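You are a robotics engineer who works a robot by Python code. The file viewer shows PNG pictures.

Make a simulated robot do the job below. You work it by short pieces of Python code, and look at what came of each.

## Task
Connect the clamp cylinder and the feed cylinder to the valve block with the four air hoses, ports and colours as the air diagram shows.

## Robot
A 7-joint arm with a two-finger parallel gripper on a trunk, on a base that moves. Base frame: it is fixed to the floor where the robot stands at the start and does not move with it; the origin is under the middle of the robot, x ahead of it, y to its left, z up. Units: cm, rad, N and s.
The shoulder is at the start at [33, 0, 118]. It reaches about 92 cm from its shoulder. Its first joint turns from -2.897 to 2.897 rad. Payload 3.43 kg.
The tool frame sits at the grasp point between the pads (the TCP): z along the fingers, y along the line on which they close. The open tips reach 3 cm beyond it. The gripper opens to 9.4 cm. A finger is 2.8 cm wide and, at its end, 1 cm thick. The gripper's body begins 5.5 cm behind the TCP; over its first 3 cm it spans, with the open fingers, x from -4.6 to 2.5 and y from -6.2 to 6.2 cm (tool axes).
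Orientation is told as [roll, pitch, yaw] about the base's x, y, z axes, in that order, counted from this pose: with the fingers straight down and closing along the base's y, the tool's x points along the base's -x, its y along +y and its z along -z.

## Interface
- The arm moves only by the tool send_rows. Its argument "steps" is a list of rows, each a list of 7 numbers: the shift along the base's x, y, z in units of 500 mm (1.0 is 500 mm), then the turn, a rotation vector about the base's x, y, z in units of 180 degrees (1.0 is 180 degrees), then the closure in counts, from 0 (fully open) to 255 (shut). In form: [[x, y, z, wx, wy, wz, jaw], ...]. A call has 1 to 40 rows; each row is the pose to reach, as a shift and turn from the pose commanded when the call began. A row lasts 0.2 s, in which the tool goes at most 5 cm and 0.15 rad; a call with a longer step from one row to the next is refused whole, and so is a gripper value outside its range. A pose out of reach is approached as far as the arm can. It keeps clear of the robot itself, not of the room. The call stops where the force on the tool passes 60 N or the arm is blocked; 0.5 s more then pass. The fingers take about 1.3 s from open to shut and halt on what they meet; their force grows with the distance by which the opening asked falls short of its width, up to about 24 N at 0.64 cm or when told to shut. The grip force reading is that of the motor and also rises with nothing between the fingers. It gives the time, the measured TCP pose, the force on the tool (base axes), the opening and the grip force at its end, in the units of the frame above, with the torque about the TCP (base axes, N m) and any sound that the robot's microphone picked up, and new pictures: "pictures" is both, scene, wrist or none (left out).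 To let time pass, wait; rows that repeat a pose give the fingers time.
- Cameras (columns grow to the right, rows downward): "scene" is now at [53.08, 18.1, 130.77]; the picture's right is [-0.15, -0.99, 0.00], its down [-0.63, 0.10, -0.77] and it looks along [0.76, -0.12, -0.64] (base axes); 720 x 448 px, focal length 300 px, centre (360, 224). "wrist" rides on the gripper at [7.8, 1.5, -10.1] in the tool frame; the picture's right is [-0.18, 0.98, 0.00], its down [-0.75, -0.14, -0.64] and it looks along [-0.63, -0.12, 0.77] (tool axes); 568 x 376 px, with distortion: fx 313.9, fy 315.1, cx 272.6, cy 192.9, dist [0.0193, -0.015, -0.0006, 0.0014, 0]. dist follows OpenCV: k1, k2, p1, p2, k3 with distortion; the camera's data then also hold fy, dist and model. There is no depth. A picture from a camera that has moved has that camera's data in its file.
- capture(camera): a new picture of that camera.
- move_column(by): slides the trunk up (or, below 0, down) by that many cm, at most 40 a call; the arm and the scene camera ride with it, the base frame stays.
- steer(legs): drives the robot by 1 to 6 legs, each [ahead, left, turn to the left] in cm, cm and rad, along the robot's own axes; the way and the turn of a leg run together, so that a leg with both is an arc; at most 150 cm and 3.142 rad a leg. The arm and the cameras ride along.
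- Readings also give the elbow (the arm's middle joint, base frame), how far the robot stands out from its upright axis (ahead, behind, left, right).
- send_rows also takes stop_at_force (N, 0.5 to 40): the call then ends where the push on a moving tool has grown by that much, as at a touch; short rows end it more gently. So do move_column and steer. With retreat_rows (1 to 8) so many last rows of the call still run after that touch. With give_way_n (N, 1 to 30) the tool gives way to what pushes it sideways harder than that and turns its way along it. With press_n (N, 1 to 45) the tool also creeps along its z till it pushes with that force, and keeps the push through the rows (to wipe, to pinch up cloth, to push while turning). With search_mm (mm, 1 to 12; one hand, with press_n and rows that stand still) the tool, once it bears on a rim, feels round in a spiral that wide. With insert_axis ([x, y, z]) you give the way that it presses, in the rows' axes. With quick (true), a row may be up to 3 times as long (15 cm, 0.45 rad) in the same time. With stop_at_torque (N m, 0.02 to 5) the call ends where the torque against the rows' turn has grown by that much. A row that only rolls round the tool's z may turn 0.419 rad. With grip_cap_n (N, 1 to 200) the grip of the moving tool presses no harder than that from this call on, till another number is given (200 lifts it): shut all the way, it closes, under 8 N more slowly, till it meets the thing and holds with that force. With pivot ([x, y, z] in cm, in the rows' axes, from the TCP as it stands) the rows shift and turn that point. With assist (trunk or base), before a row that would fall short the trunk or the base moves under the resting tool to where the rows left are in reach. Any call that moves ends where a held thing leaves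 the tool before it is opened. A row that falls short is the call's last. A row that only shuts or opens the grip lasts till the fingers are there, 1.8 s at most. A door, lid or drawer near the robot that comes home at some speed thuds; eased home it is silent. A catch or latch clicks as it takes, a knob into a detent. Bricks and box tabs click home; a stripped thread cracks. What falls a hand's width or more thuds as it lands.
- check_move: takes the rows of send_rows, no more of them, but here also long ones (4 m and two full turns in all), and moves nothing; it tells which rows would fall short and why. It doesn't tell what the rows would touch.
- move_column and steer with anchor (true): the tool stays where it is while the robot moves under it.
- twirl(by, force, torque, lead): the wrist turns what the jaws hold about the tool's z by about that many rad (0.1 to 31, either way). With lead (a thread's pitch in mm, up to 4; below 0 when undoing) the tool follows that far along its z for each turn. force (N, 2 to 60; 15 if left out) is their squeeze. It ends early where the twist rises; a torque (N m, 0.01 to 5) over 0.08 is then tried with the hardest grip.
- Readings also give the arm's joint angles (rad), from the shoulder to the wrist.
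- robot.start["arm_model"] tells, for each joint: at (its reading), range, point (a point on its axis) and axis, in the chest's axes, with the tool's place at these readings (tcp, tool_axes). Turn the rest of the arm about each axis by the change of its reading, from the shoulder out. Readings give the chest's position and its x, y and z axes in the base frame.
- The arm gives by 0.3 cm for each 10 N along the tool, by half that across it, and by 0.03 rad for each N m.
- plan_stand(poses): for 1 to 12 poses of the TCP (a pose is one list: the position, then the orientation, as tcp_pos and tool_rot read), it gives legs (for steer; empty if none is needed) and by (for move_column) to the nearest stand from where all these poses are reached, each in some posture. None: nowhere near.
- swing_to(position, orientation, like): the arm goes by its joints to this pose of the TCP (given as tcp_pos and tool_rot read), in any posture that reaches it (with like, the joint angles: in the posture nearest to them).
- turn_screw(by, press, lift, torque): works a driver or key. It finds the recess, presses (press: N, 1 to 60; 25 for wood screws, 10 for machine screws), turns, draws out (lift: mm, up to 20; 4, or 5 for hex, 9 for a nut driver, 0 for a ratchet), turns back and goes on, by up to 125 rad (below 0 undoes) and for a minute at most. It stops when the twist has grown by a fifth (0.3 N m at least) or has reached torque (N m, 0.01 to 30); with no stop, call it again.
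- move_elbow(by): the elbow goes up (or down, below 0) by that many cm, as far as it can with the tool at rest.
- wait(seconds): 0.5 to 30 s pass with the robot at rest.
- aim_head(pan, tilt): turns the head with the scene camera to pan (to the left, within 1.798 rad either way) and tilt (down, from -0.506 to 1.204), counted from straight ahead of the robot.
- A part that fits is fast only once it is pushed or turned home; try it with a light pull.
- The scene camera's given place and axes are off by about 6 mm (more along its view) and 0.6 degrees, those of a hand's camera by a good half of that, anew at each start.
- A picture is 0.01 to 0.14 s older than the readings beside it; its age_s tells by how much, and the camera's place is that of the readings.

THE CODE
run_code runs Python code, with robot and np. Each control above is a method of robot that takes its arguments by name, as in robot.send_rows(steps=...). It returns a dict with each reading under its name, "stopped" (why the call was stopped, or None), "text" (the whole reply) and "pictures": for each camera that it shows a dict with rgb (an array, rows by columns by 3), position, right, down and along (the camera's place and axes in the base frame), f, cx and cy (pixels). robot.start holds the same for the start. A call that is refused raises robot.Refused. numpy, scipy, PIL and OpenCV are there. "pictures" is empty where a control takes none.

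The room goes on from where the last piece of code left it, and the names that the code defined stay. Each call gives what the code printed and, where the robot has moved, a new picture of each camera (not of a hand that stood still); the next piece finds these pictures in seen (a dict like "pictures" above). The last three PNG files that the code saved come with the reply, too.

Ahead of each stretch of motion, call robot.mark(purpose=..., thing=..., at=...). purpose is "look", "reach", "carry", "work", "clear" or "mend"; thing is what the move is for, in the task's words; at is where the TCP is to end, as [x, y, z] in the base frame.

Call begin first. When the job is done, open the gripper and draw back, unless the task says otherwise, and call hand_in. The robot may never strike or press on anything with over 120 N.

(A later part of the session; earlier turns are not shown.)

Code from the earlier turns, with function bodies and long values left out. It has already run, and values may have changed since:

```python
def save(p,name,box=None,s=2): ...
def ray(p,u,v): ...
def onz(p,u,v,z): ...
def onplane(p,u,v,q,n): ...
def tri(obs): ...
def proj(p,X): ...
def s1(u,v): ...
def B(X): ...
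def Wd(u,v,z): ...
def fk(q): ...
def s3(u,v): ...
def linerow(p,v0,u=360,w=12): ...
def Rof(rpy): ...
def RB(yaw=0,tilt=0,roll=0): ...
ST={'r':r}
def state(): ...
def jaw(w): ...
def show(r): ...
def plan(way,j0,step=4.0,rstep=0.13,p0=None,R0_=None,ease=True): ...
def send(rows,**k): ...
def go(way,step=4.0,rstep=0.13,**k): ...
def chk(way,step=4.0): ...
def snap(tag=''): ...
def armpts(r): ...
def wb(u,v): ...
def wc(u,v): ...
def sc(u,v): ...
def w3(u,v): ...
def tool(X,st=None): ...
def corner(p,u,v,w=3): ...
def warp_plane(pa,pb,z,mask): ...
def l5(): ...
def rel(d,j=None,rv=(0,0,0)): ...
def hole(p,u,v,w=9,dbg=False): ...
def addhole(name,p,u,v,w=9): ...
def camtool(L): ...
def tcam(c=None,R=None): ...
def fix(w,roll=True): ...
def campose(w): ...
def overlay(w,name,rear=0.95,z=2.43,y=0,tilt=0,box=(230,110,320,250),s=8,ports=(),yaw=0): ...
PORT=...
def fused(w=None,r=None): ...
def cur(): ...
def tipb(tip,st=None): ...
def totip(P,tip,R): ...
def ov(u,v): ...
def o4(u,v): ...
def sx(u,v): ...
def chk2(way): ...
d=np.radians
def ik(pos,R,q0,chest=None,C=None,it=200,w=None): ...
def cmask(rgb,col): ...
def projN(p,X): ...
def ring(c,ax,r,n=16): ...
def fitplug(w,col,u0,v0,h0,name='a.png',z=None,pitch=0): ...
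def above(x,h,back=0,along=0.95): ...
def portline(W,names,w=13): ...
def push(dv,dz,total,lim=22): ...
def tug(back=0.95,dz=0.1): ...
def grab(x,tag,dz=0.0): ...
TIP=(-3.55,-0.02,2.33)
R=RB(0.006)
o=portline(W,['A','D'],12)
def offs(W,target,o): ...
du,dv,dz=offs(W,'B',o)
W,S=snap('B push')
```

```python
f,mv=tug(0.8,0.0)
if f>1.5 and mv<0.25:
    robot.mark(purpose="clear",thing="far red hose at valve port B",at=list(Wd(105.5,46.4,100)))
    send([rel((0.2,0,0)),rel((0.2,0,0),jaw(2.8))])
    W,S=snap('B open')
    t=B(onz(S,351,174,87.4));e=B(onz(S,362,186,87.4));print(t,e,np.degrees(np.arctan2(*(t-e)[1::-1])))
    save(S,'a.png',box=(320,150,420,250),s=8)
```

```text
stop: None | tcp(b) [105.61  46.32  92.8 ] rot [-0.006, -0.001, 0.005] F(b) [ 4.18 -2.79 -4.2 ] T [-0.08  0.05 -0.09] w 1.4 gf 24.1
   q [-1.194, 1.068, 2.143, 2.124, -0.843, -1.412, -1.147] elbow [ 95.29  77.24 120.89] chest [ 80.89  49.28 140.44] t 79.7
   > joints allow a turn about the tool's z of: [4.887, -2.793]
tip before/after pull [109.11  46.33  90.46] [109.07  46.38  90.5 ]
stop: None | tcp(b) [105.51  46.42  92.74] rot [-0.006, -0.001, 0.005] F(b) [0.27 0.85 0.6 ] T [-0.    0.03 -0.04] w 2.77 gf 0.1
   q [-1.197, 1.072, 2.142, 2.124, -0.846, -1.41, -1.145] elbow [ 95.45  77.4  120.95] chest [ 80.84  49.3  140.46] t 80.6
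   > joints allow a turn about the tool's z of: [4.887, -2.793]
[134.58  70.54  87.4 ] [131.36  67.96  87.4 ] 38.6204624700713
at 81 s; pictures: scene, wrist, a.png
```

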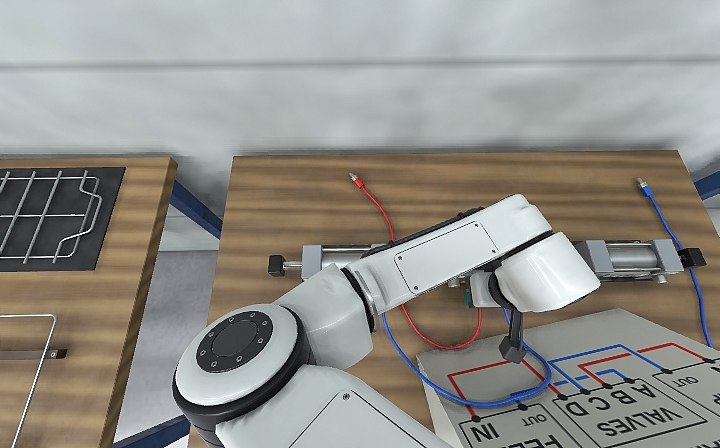

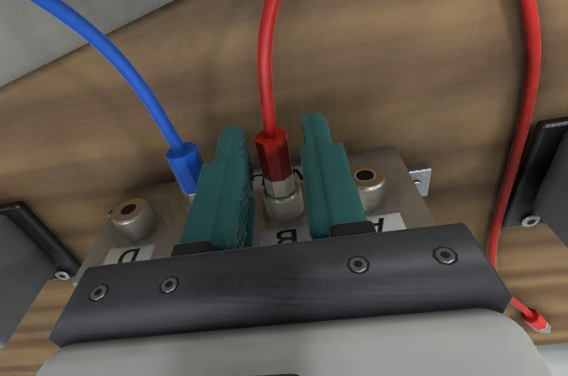

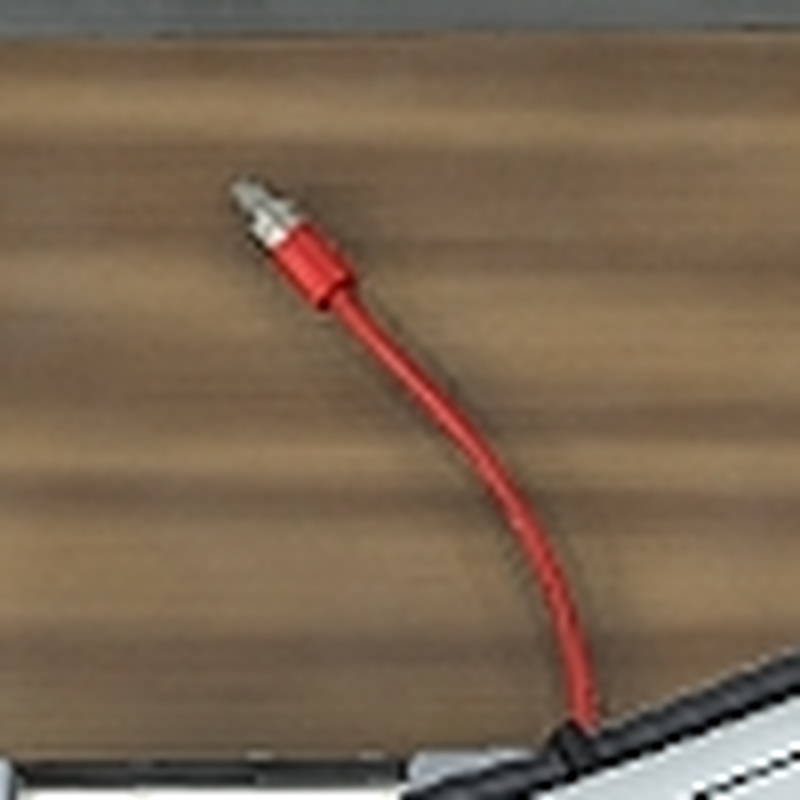

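```python
x=np.array([131.6,68.0,d(39)])
go([((105.5,46.4,100),RB(0),jaw(2.8)),((114,54,104),RB(d(12)),jaw(3.2)),((126,64,100),RB(d(32)),jaw(3.4)),(above(x,3.5,0.8),RB(x[2]),jaw(3.4))]) if robot.mark(purpose="reach",thing="far red hose, other plug",at=list(Wd(*above(x,0)))) or True else None
W,S=snap('R2 left pre');print(l5())
x=fitplug(W,'r',*x);save(S,'b.png',s=2)
```

```text
stop: None | tcp(b) [131.69  68.32  92.44] rot [0.005, 0.001, 0.683] F(b) [-0.64  0.2   0.2 ] T [-0.02 -0.01 -0.03] w 3.38 gf 0.0
   q [-1.028, 1.093, 1.635, 1.084, -1.162, -1.306, -0.817] elbow [100.94  75.35 122.94] chest [ 80.85  49.3  140.49] t 83.9
   > joints allow a turn about the tool's z of: [3.84, -2.269]
136.32314659304305
plug rear [131.55  68.11] heading deg 35.4
at 84 s; pictures: scene, wrist, a.png, b.png
```

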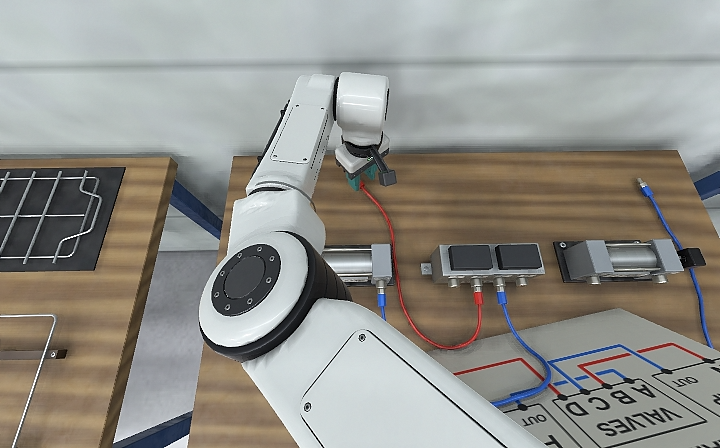

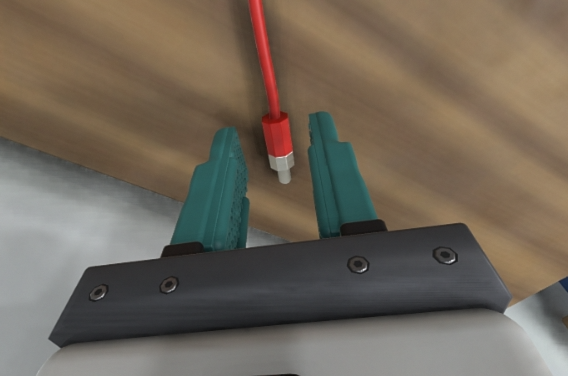

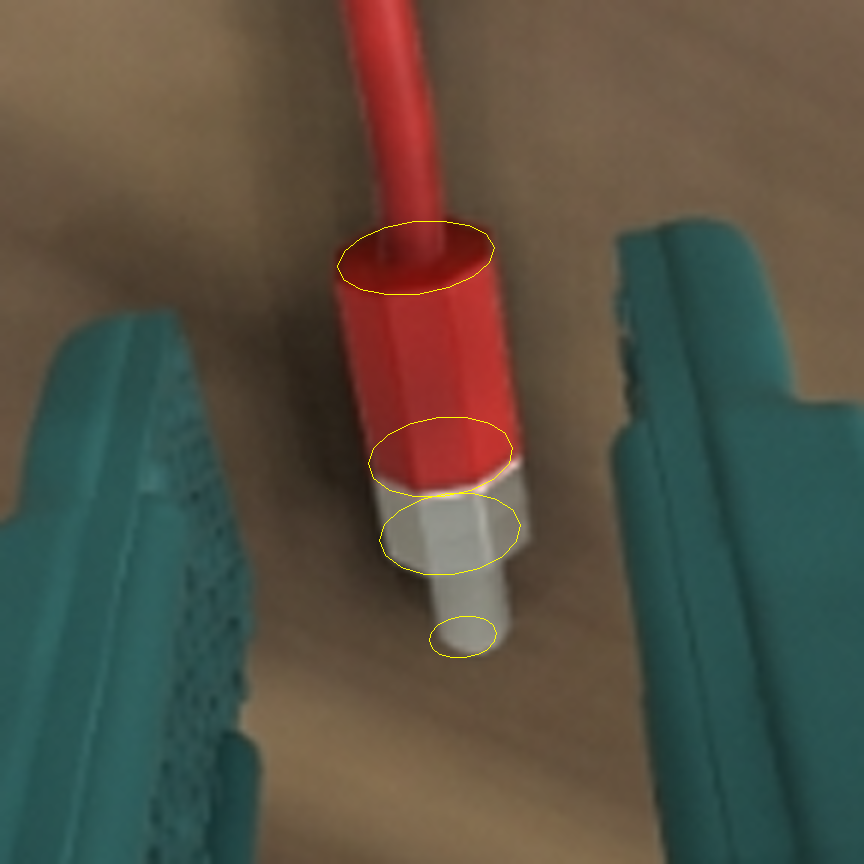

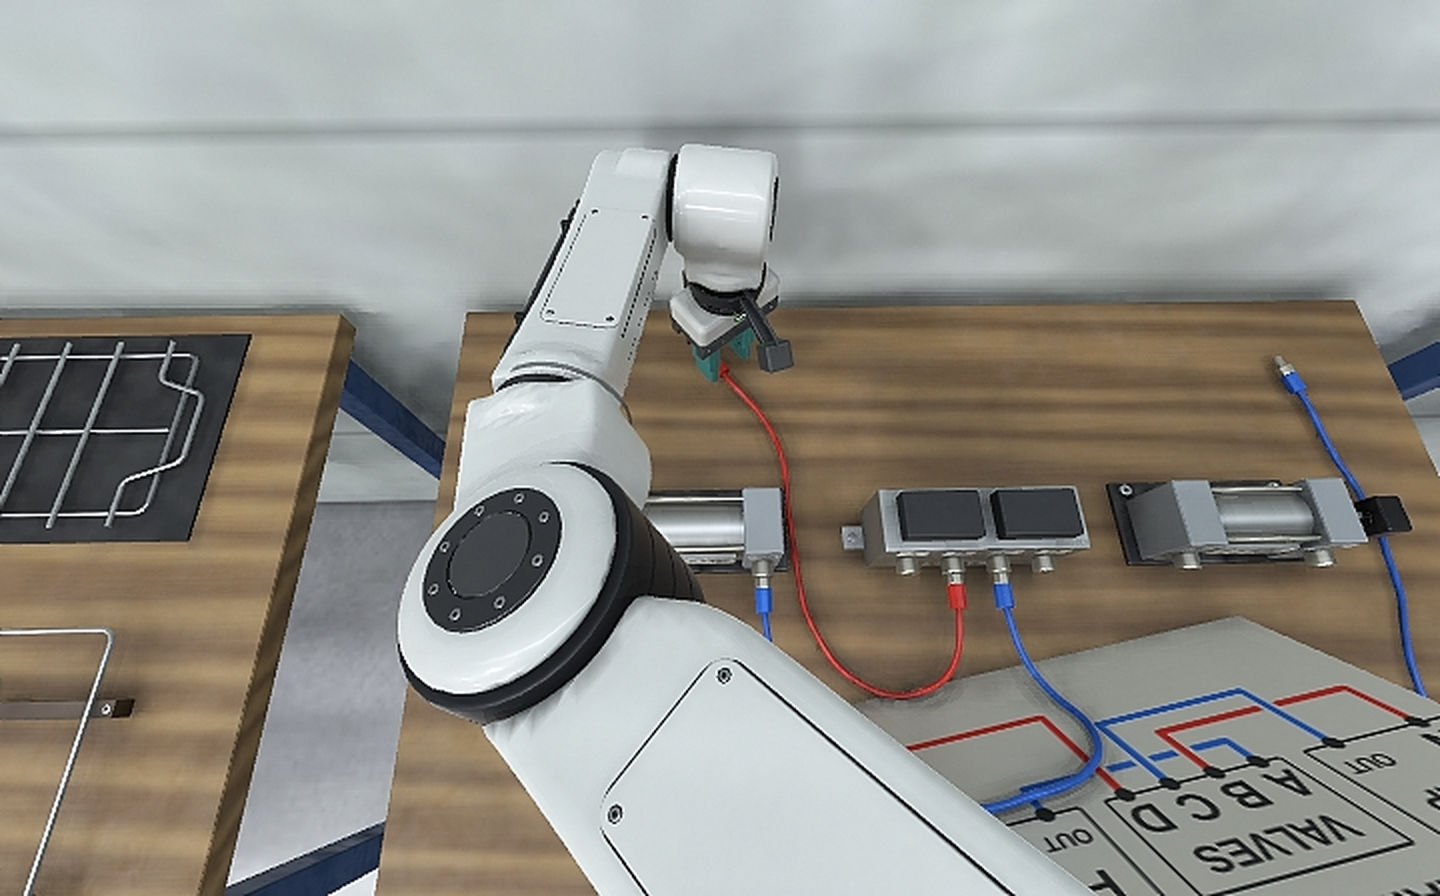

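```python
x[2]=d(37.5)
W,S,zt=grab(x,'R2 left')
```

```text
stop: None | tcp(b) [132.3   68.44  89.16] rot [-0.002, 0.005, 0.651] F(b) [-0.39  0.55 -0.6 ] T [ 0.01  0.01 -0.02] w 2.96 gf 0.1
   q [-0.974, 1.061, 1.642, 0.953, -1.182, -1.232, -0.723] elbow [102.16  73.85 121.9 ] chest [ 80.79  49.2  140.45] t 85.9
   > joints allow a turn about the tool's z of: [3.665, -2.443]
stop: None | tcp(b) [132.33  68.46  89.21] rot [-0.002, 0.005, 0.651] F(b) [-0.93 -0.55  2.5 ] T [-0.03 -0.02  0.02] w 1.39 gf 24.2
   q [-0.974, 1.061, 1.642, 0.953, -1.182, -1.232, -0.723] elbow [102.16  73.85 121.9 ] chest [ 80.79  49.2  140.45] t 86.7
   > mean force: [-0.36, -0.05, 0.58]
   > joints allow a turn about the tool's z of: [3.665, -2.443]
plug z in tool 2.52593876734537
at 87 s; pictures: scene, wrist, a.png
```

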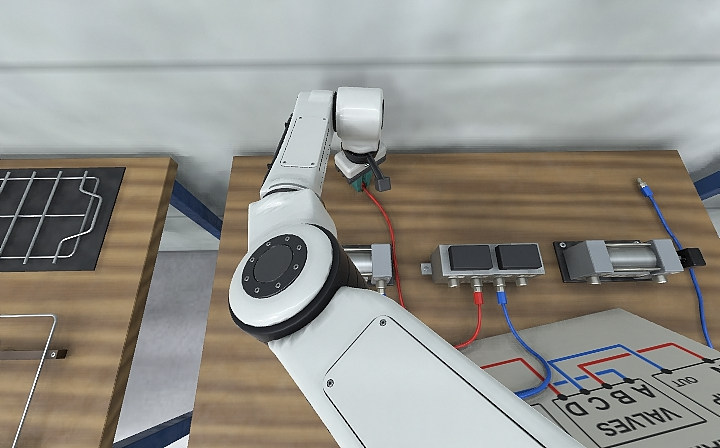

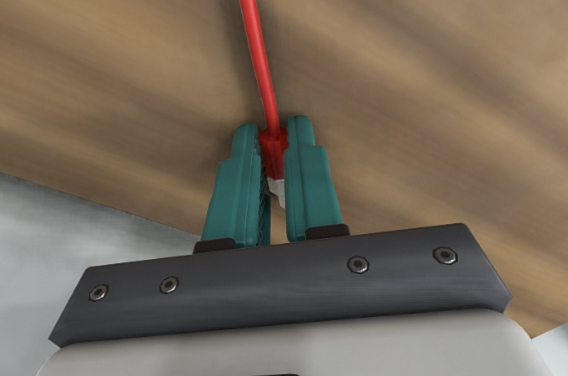

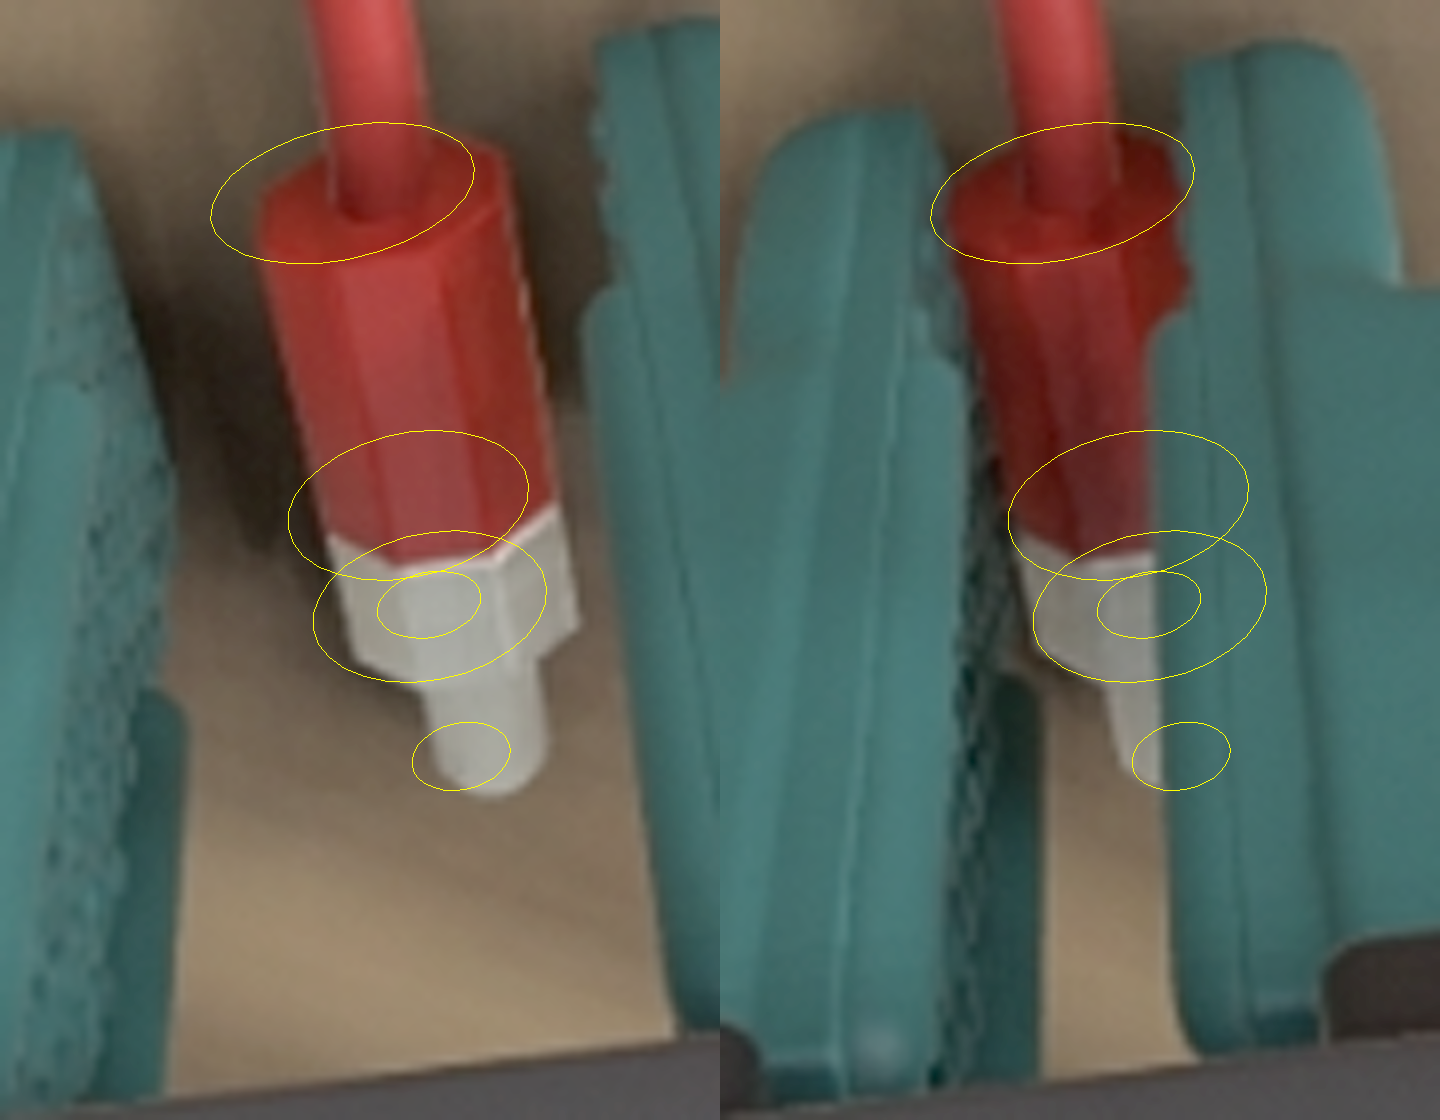

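```python
TIP=(-3.58,-0.02,2.5)
robot.mark(purpose="carry",thing="far red hose to clamp IN",at=list(Wd(102.6,77.6,93)))
go([((130,68,98),RB(d(37)),255),((120,70,111),RB(d(32)),255),((107,75,112),RB(d(20)),255),((99.5,78,105),RB(d(6)),255),((101,77.6,97),RB(0.008),255)],step=3.5)
W,S=snap('cIN far')
save(W,'a.png',s=2.5);save(S,'b.png',s=2)
```

```text
stop: None | tcp(b) [101.05  77.6   97.24] rot [0.003, -0.001, 0.013] F(b) [0.48 0.78 0.1 ] T [-0.    0.03  0.  ] w 1.35 gf 23.8
   q [-1.997, 1.236, 1.97, 1.916, -1.107, -1.332, -0.061] elbow [ 69.78  82.22 126.67] chest [ 80.85  49.25 140.62] t 91.4
   > joints allow a turn about the tool's z of: [3.142, -3.491]
at 91 s; pictures: scene, wrist, a.png, b.png
```

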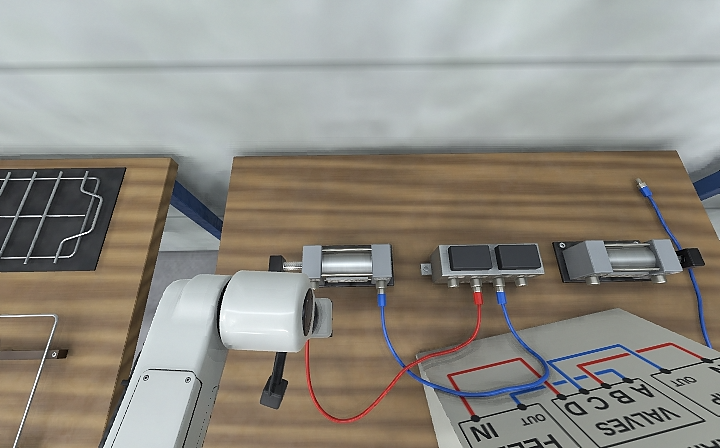

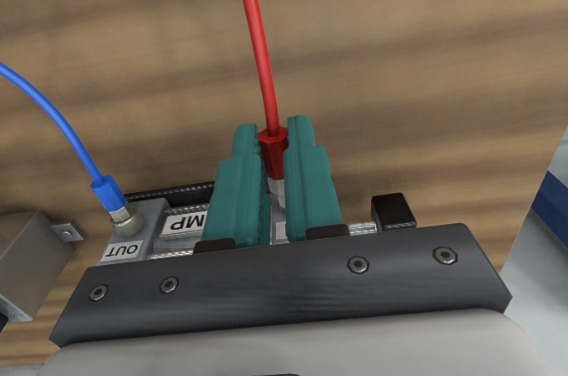

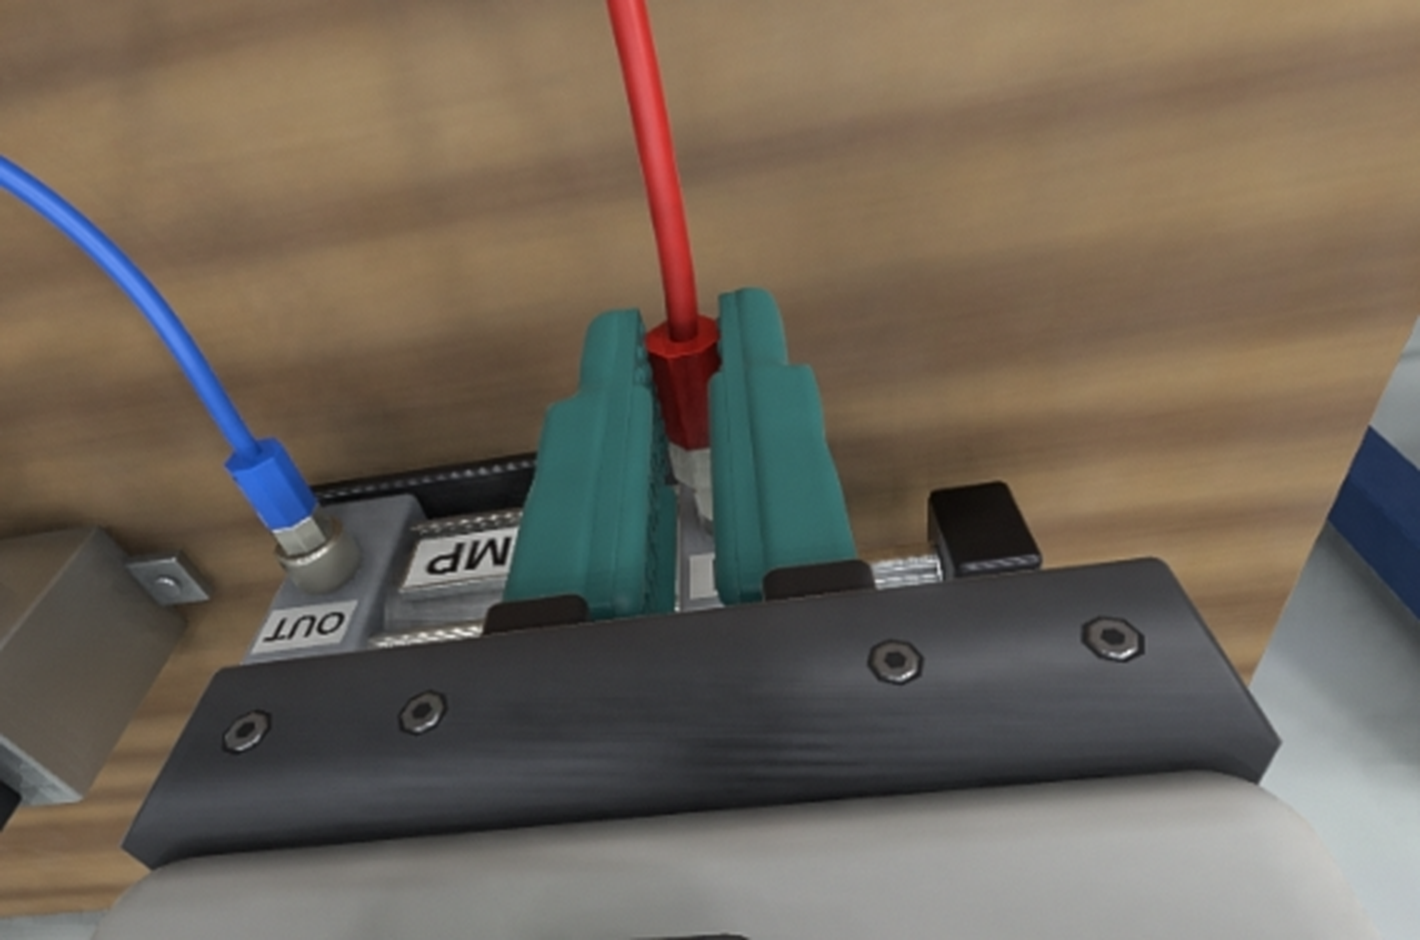

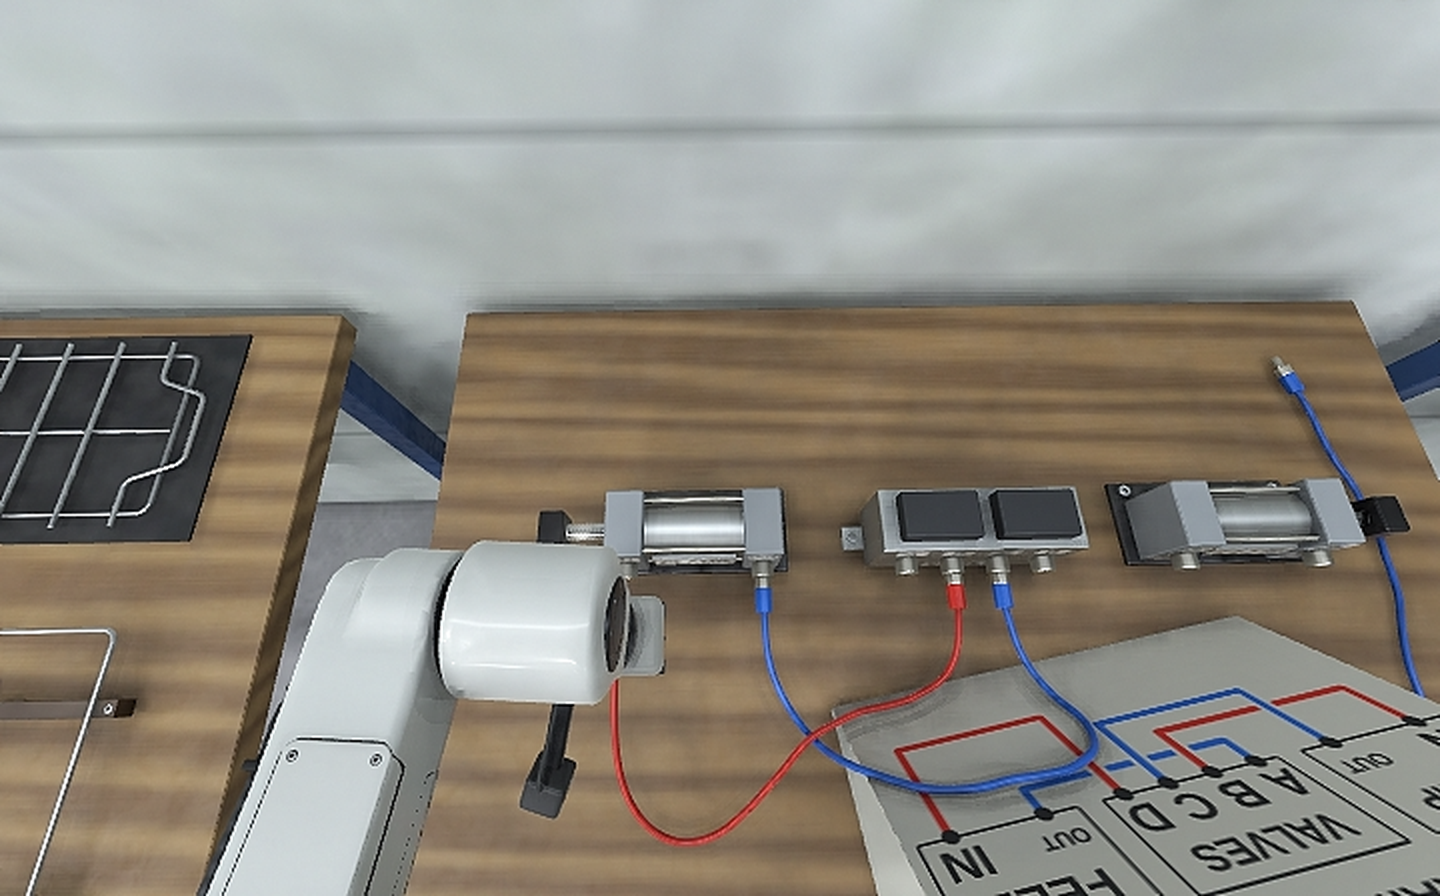

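```python
PORT['cIN']=(107.32,77.62,90.53)
robot.mark(purpose="work",thing="far red hose's plug into clamp IN",at=list(Wd(105.15,77.6,93.0)))
R=RB(0.008)
go([(totip(np.array(PORT['cIN'])+[-1.4,0,1.0],TIP,R),R,255),(totip(np.array(PORT['cIN'])-[0.55,0,0],TIP,R),R,255)],step=2.0)
W,S=snap('cIN align')
print('tip',tipb(TIP,campose(W)),tipb(TIP),'port',PORT['cIN'])
overlay(W,'a.png',rear=0.95,z=2.5,ports=[PORT['cIN']],box=(250,170,320,250),s=14)
```

```text
stop: None | tcp(b) [103.1   77.56  92.9 ] rot [-0.006, 0.001, 0.001] F(b) [ 0.18 -0.48 -0.4 ] T [ 0.   -0.03  0.01] w 1.35 gf 24.3
   q [-1.939, 1.162, 1.998, 1.792, -1.065, -1.283, -0.024] elbow [ 72.03  81.65 124.63] chest [ 80.85  49.25 140.62] t 92.4
   > joints allow a turn about the tool's z of: [3.142, -4.887]
tip [106.43  77.56  90.33] [106.55  77.54  90.36] port (107.32, 77.62, 90.53)
at 92 s; pictures: scene, wrist, a.png
```

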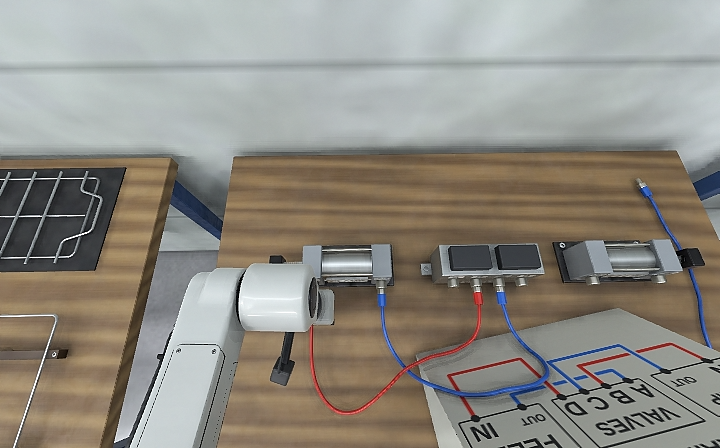

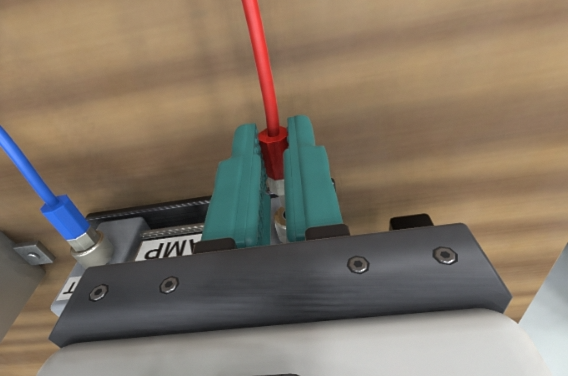

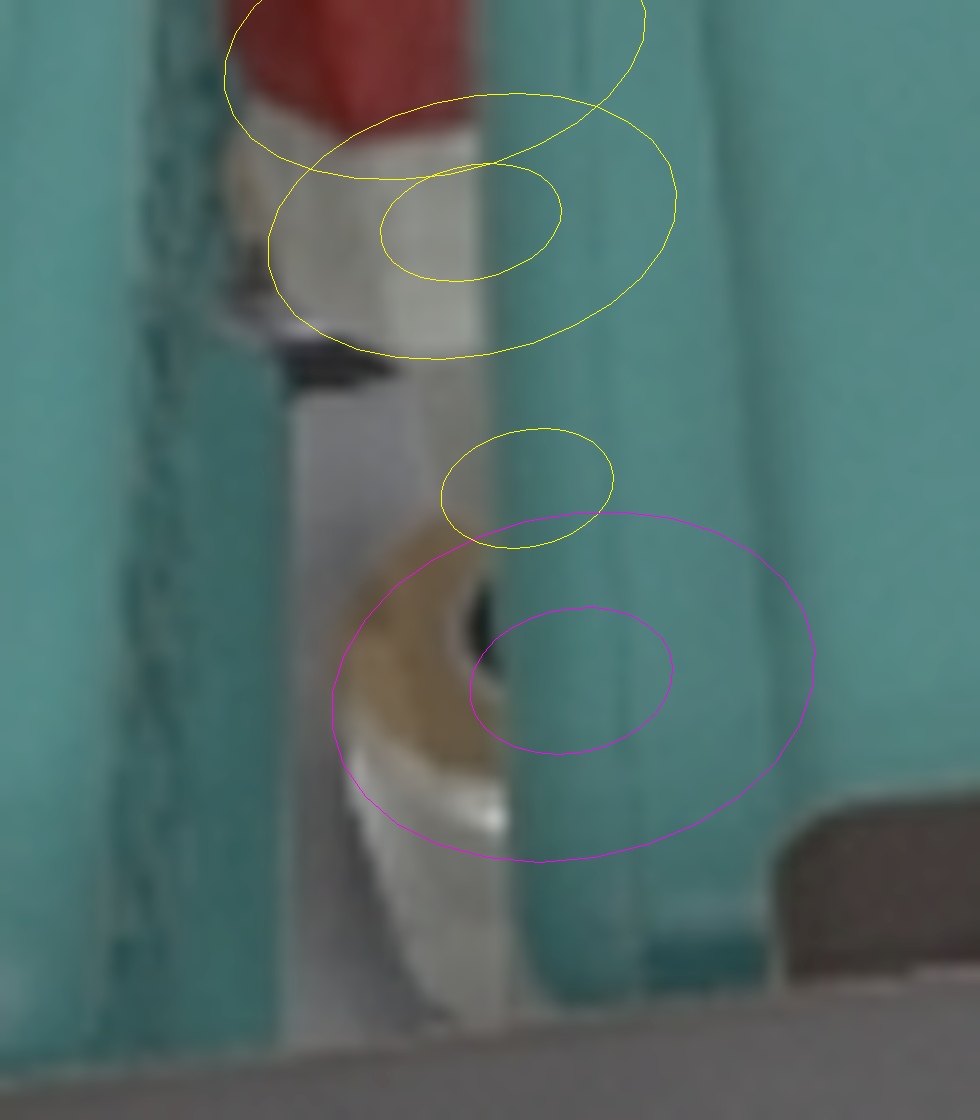

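```python
push(0.09,0.14,0.62+1.43+0.5)
W,S=snap('cIN push')
print('tip',tipb(TIP),'port',PORT['cIN'])
overlay(W,'a.png',rear=0.95,z=2.5,ports=[PORT['cIN']],box=(240,115,330,240),s=8)
```

```text
stop: None | tcp(b) [105.06  77.61  93.05] rot [-0.01, 0.016, 0.004] F(b) [-17.51  -1.32   5.3 ] T [-0.03  0.23 -0.03] w 1.38 gf 23.5
   q [-1.868, 1.164, 1.967, 1.749, -1.091, -1.302, -0.04] elbow [ 74.79  82.16 124.47] chest [ 80.66  49.2  140.41] t 94.7
   > joints allow a turn about the tool's z of: [3.142, -3.84]
   > heard: snap
tip [108.58  77.64  90.52] port (107.32, 77.62, 90.53)
at 95 s; pictures: scene, wrist, a.png
```

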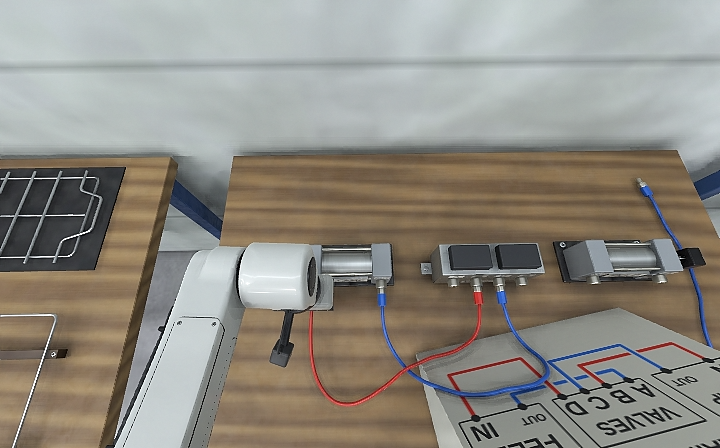

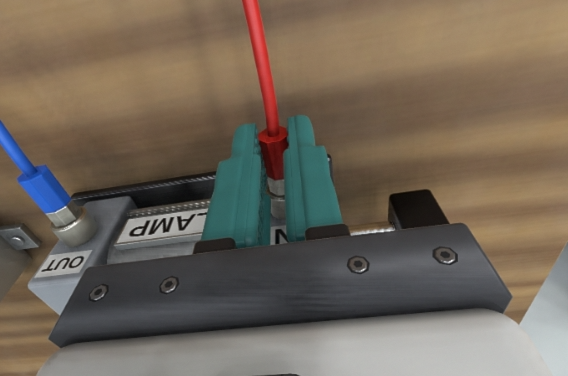

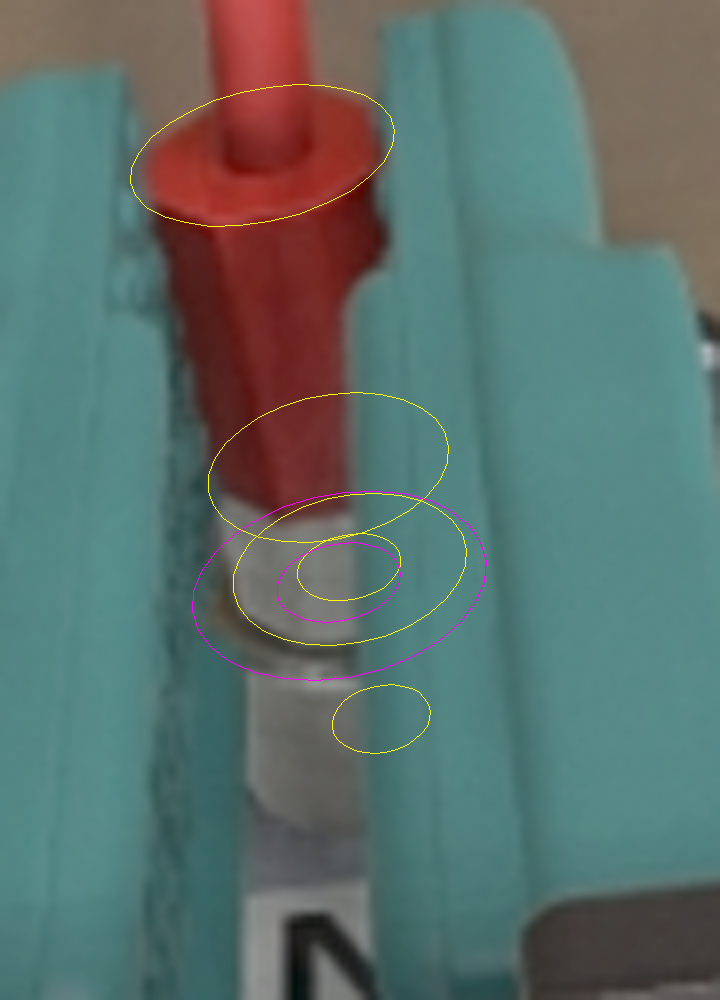

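```python
f,mv=tug(0.88,0.08)
if f>1.5 and mv<0.25:
    robot.mark(purpose="clear",thing="far red hose at clamp IN",at=list(Wd(105,77.6,100)))
    send([rel((0.2,0,0)),rel((0.2,0,0),jaw(3.0))])
    x=np.array([129.3,2.7,d(12)])
    robot.mark(purpose="reach",thing="second blue hose, far plug",at=list(Wd(*above(x,0))))
    go([((105,77.6,100),RB(0),jaw(3.0)),((112,64,106),RB(d(3)),jaw(3.2)),((122,36,104),RB(d(9)),jaw(3.4))])
    r=robot.steer(legs=[[0,-21,0]]);ST['r']=r;show(r)
    go([(above(x,3.5,0.8),RB(x[2]),jaw(3.4))])
    W,S=snap('Bb far pre');print(l5())
    x=fitplug(W,'b',*x);save(S,'b.png',s=2)
```

```text
stop: None | tcp(b) [105.11  77.79  93.07] rot [-0.006, -0.001, 0.004] F(b) [ 5.33  0.23 -2.3 ] T [ 0.04 -0.    0.03] w 1.38 gf 23.9
   q [-1.883, 1.162, 1.972, 1.761, -1.082, -1.288, -0.04] elbow [ 74.    82.31 124.32] chest [ 80.89  49.26 140.39] t 95.6
   > joints allow a turn about the tool's z of: [3.142, -3.84]
tip before/after pull [108.58  77.64  90.52] [108.64  77.74  90.6 ]
stop: None | tcp(b) [104.95  77.76  93.07] rot [-0.006, -0.003, 0.004] F(b) [ 0.67 -0.4  -0.2 ] T [-0.04 -0.01 -0.03] w 2.99 gf 0.0
   q [-1.885, 1.162, 1.972, 1.763, -1.082, -1.288, -0.038] elbow [ 73.76  81.97 124.27] chest [ 80.82  49.31 140.39] t 96.5
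   > joints allow a turn about the tool's z of: [3.142, -3.84]
stop: None | tcp(b) [122.1   35.91 104.04] rot [-0.002, 0.003, 0.161] F(b) [ 0.36 -0.35 -0.3 ] T [0.02 0.   0.02] w 3.37 gf 0.1
   q [-0.663, 1.056, 1.531, 1.754, -1.073, -1.695, -1.213] elbow [108.58  65.83 122.13] chest [ 80.84  49.28 140.34] t 100.3
   > joints allow a turn about the tool's z of: [4.363, -1.92]
stop: None | tcp(b) [122.    14.88 104.15] rot [-0.002, 0.003, 0.161] F(b) [-0.26  0.36  0.3 ] T [-0.04 -0.02  0.04] w 3.37 gf 0.0
   q [-0.663, 1.056, 1.531, 1.754, -1.073, -1.695, -1.213] elbow [108.71  44.86 122.24] chest [ 80.7   28.21 140.28] t 102.4
stop: None | tcp(b) [129.22   2.52  92.73] rot [-0.005, 0.002, 0.207] F(b) [-0.49 -0.08 -0.2 ] T [ 0.02 -0.01  0.  ] w 3.37 gf 0.1
   q [-0.18, 0.977, 1.407, 1.079, -0.976, -1.421, -1.103] elbow [112.08  29.91 120.16] chest [ 80.71  28.25 140.24] t 104.7
   > joints allow a turn about the tool's z of: [4.189, -2.094]
138.86254099637256
plug rear [128.95   2.25] heading deg 13.9
at 105 s; pictures: scene, wrist, a.png, b.png
```

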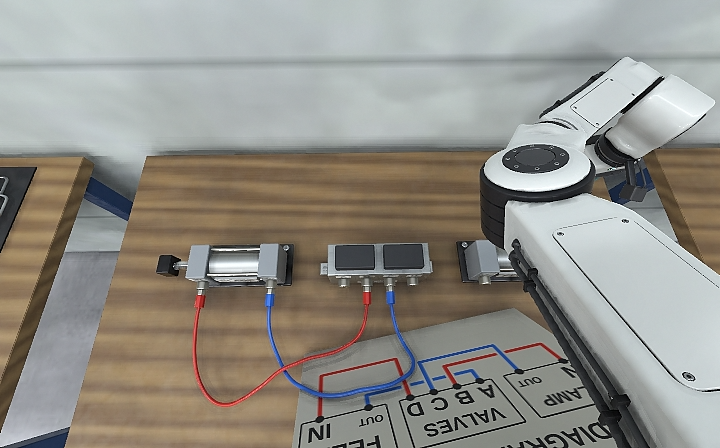

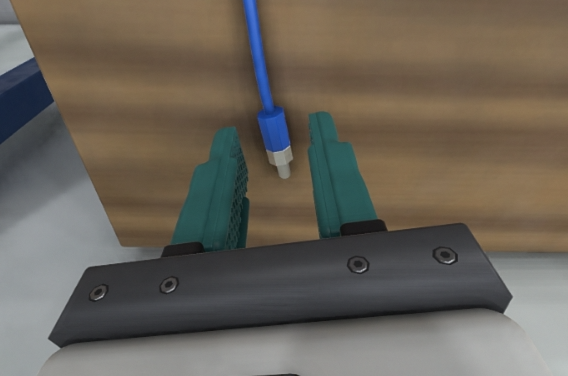

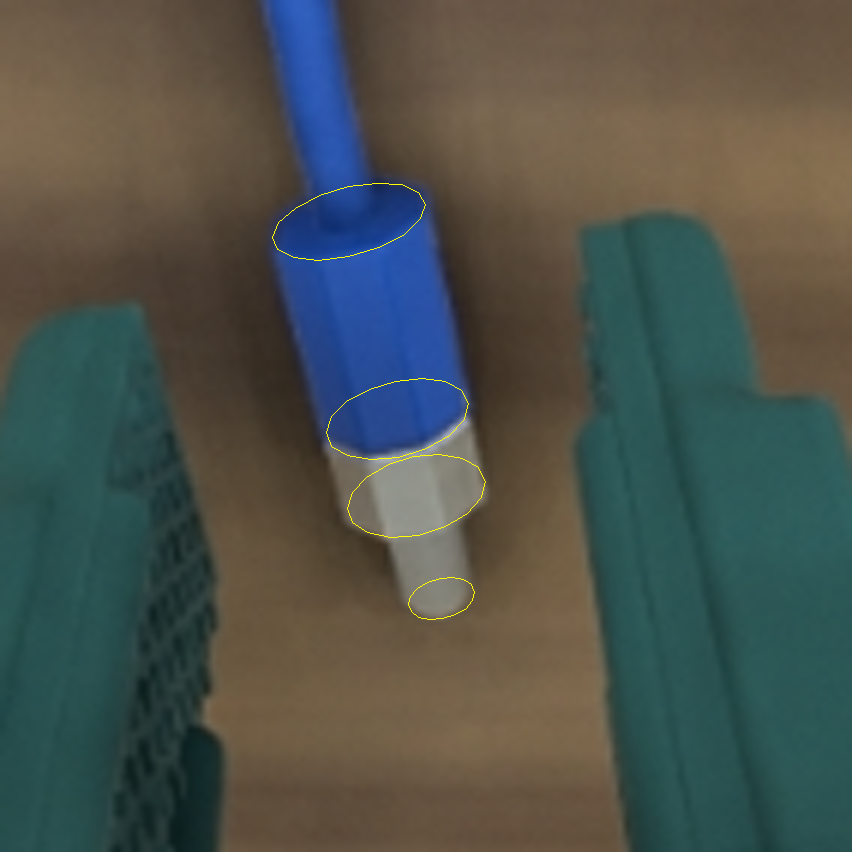

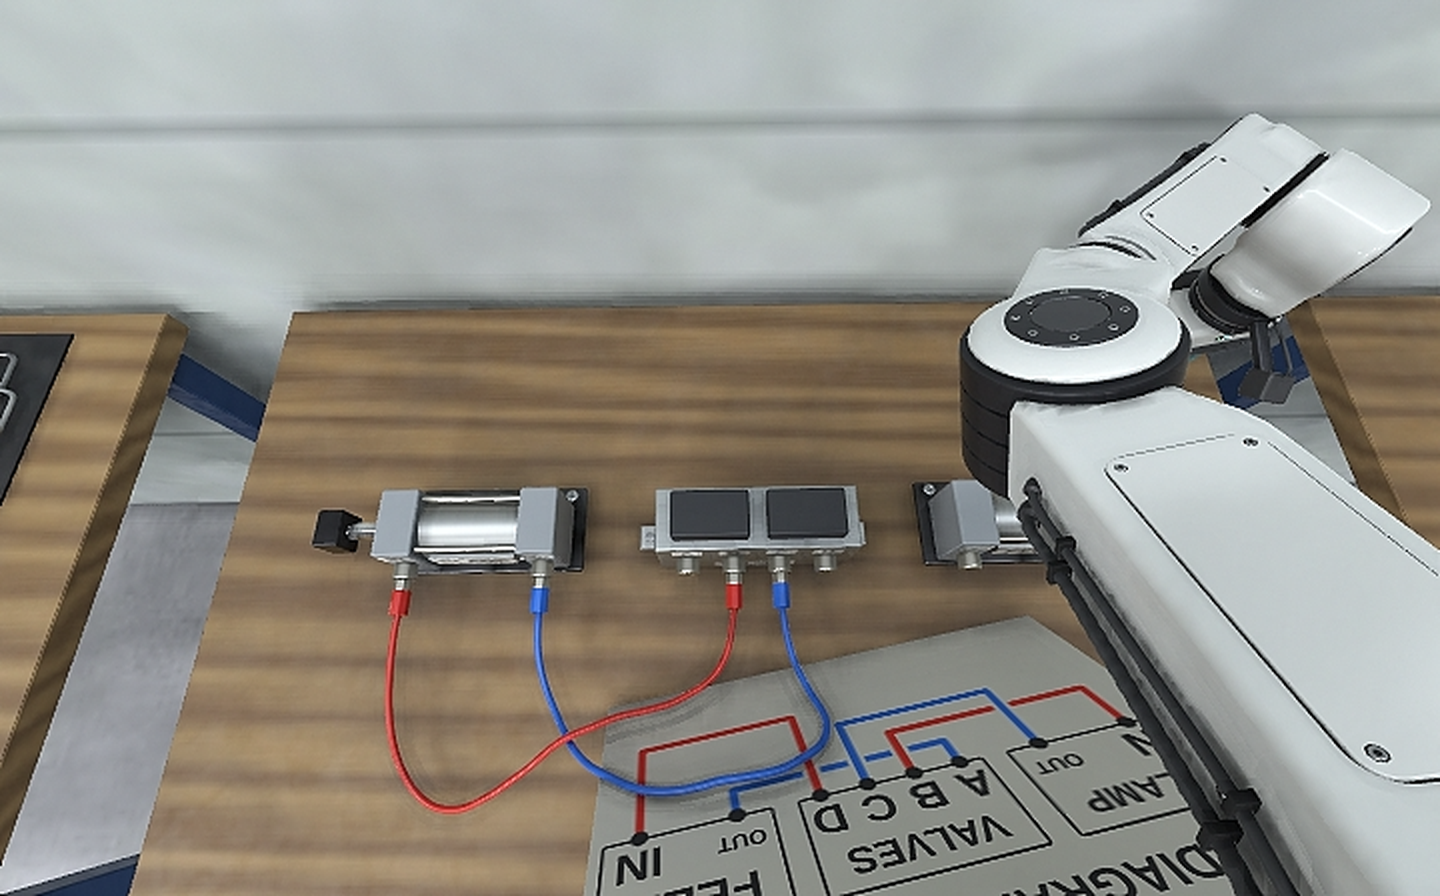

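```python
x[2]=d(13.3)
W,S,zt=grab(x,'Bb far')
```

```text
stop: None | tcp(b) [130.12   2.48  89.06] rot [0.007, 0.002, 0.235] F(b) [-1.11  0.64 -0.4 ] T [ 0.04  0.01 -0.01] w 2.96 gf 0.0
   q [-0.119, 0.944, 1.379, 0.932, -0.955, -1.347, -1.065] elbow [111.41  28.41 119.06] chest [ 80.71  28.26 140.24] t 106.6
   > joints allow a turn about the tool's z of: [4.014, -2.094]
stop: None | tcp(b) [130.23   2.43  89.07] rot [0.007, 0.002, 0.235] F(b) [ 0.27  0.24 -0.5 ] T [ 0.01 -0.03  0.01] w 1.35 gf 23.6
   q [-0.117, 0.944, 1.377, 0.93, -0.953, -1.347, -1.065] elbow [111.57  27.79 118.96] chest [ 80.71  28.26 140.24] t 107.5
   > mean force: [0.23, 0.07, -0.03]
   > joints allow a turn about the tool's z of: [4.014, -2.094]
plug z in tool 2.353730964464877
at 108 s; pictures: scene, wrist, a.png
```

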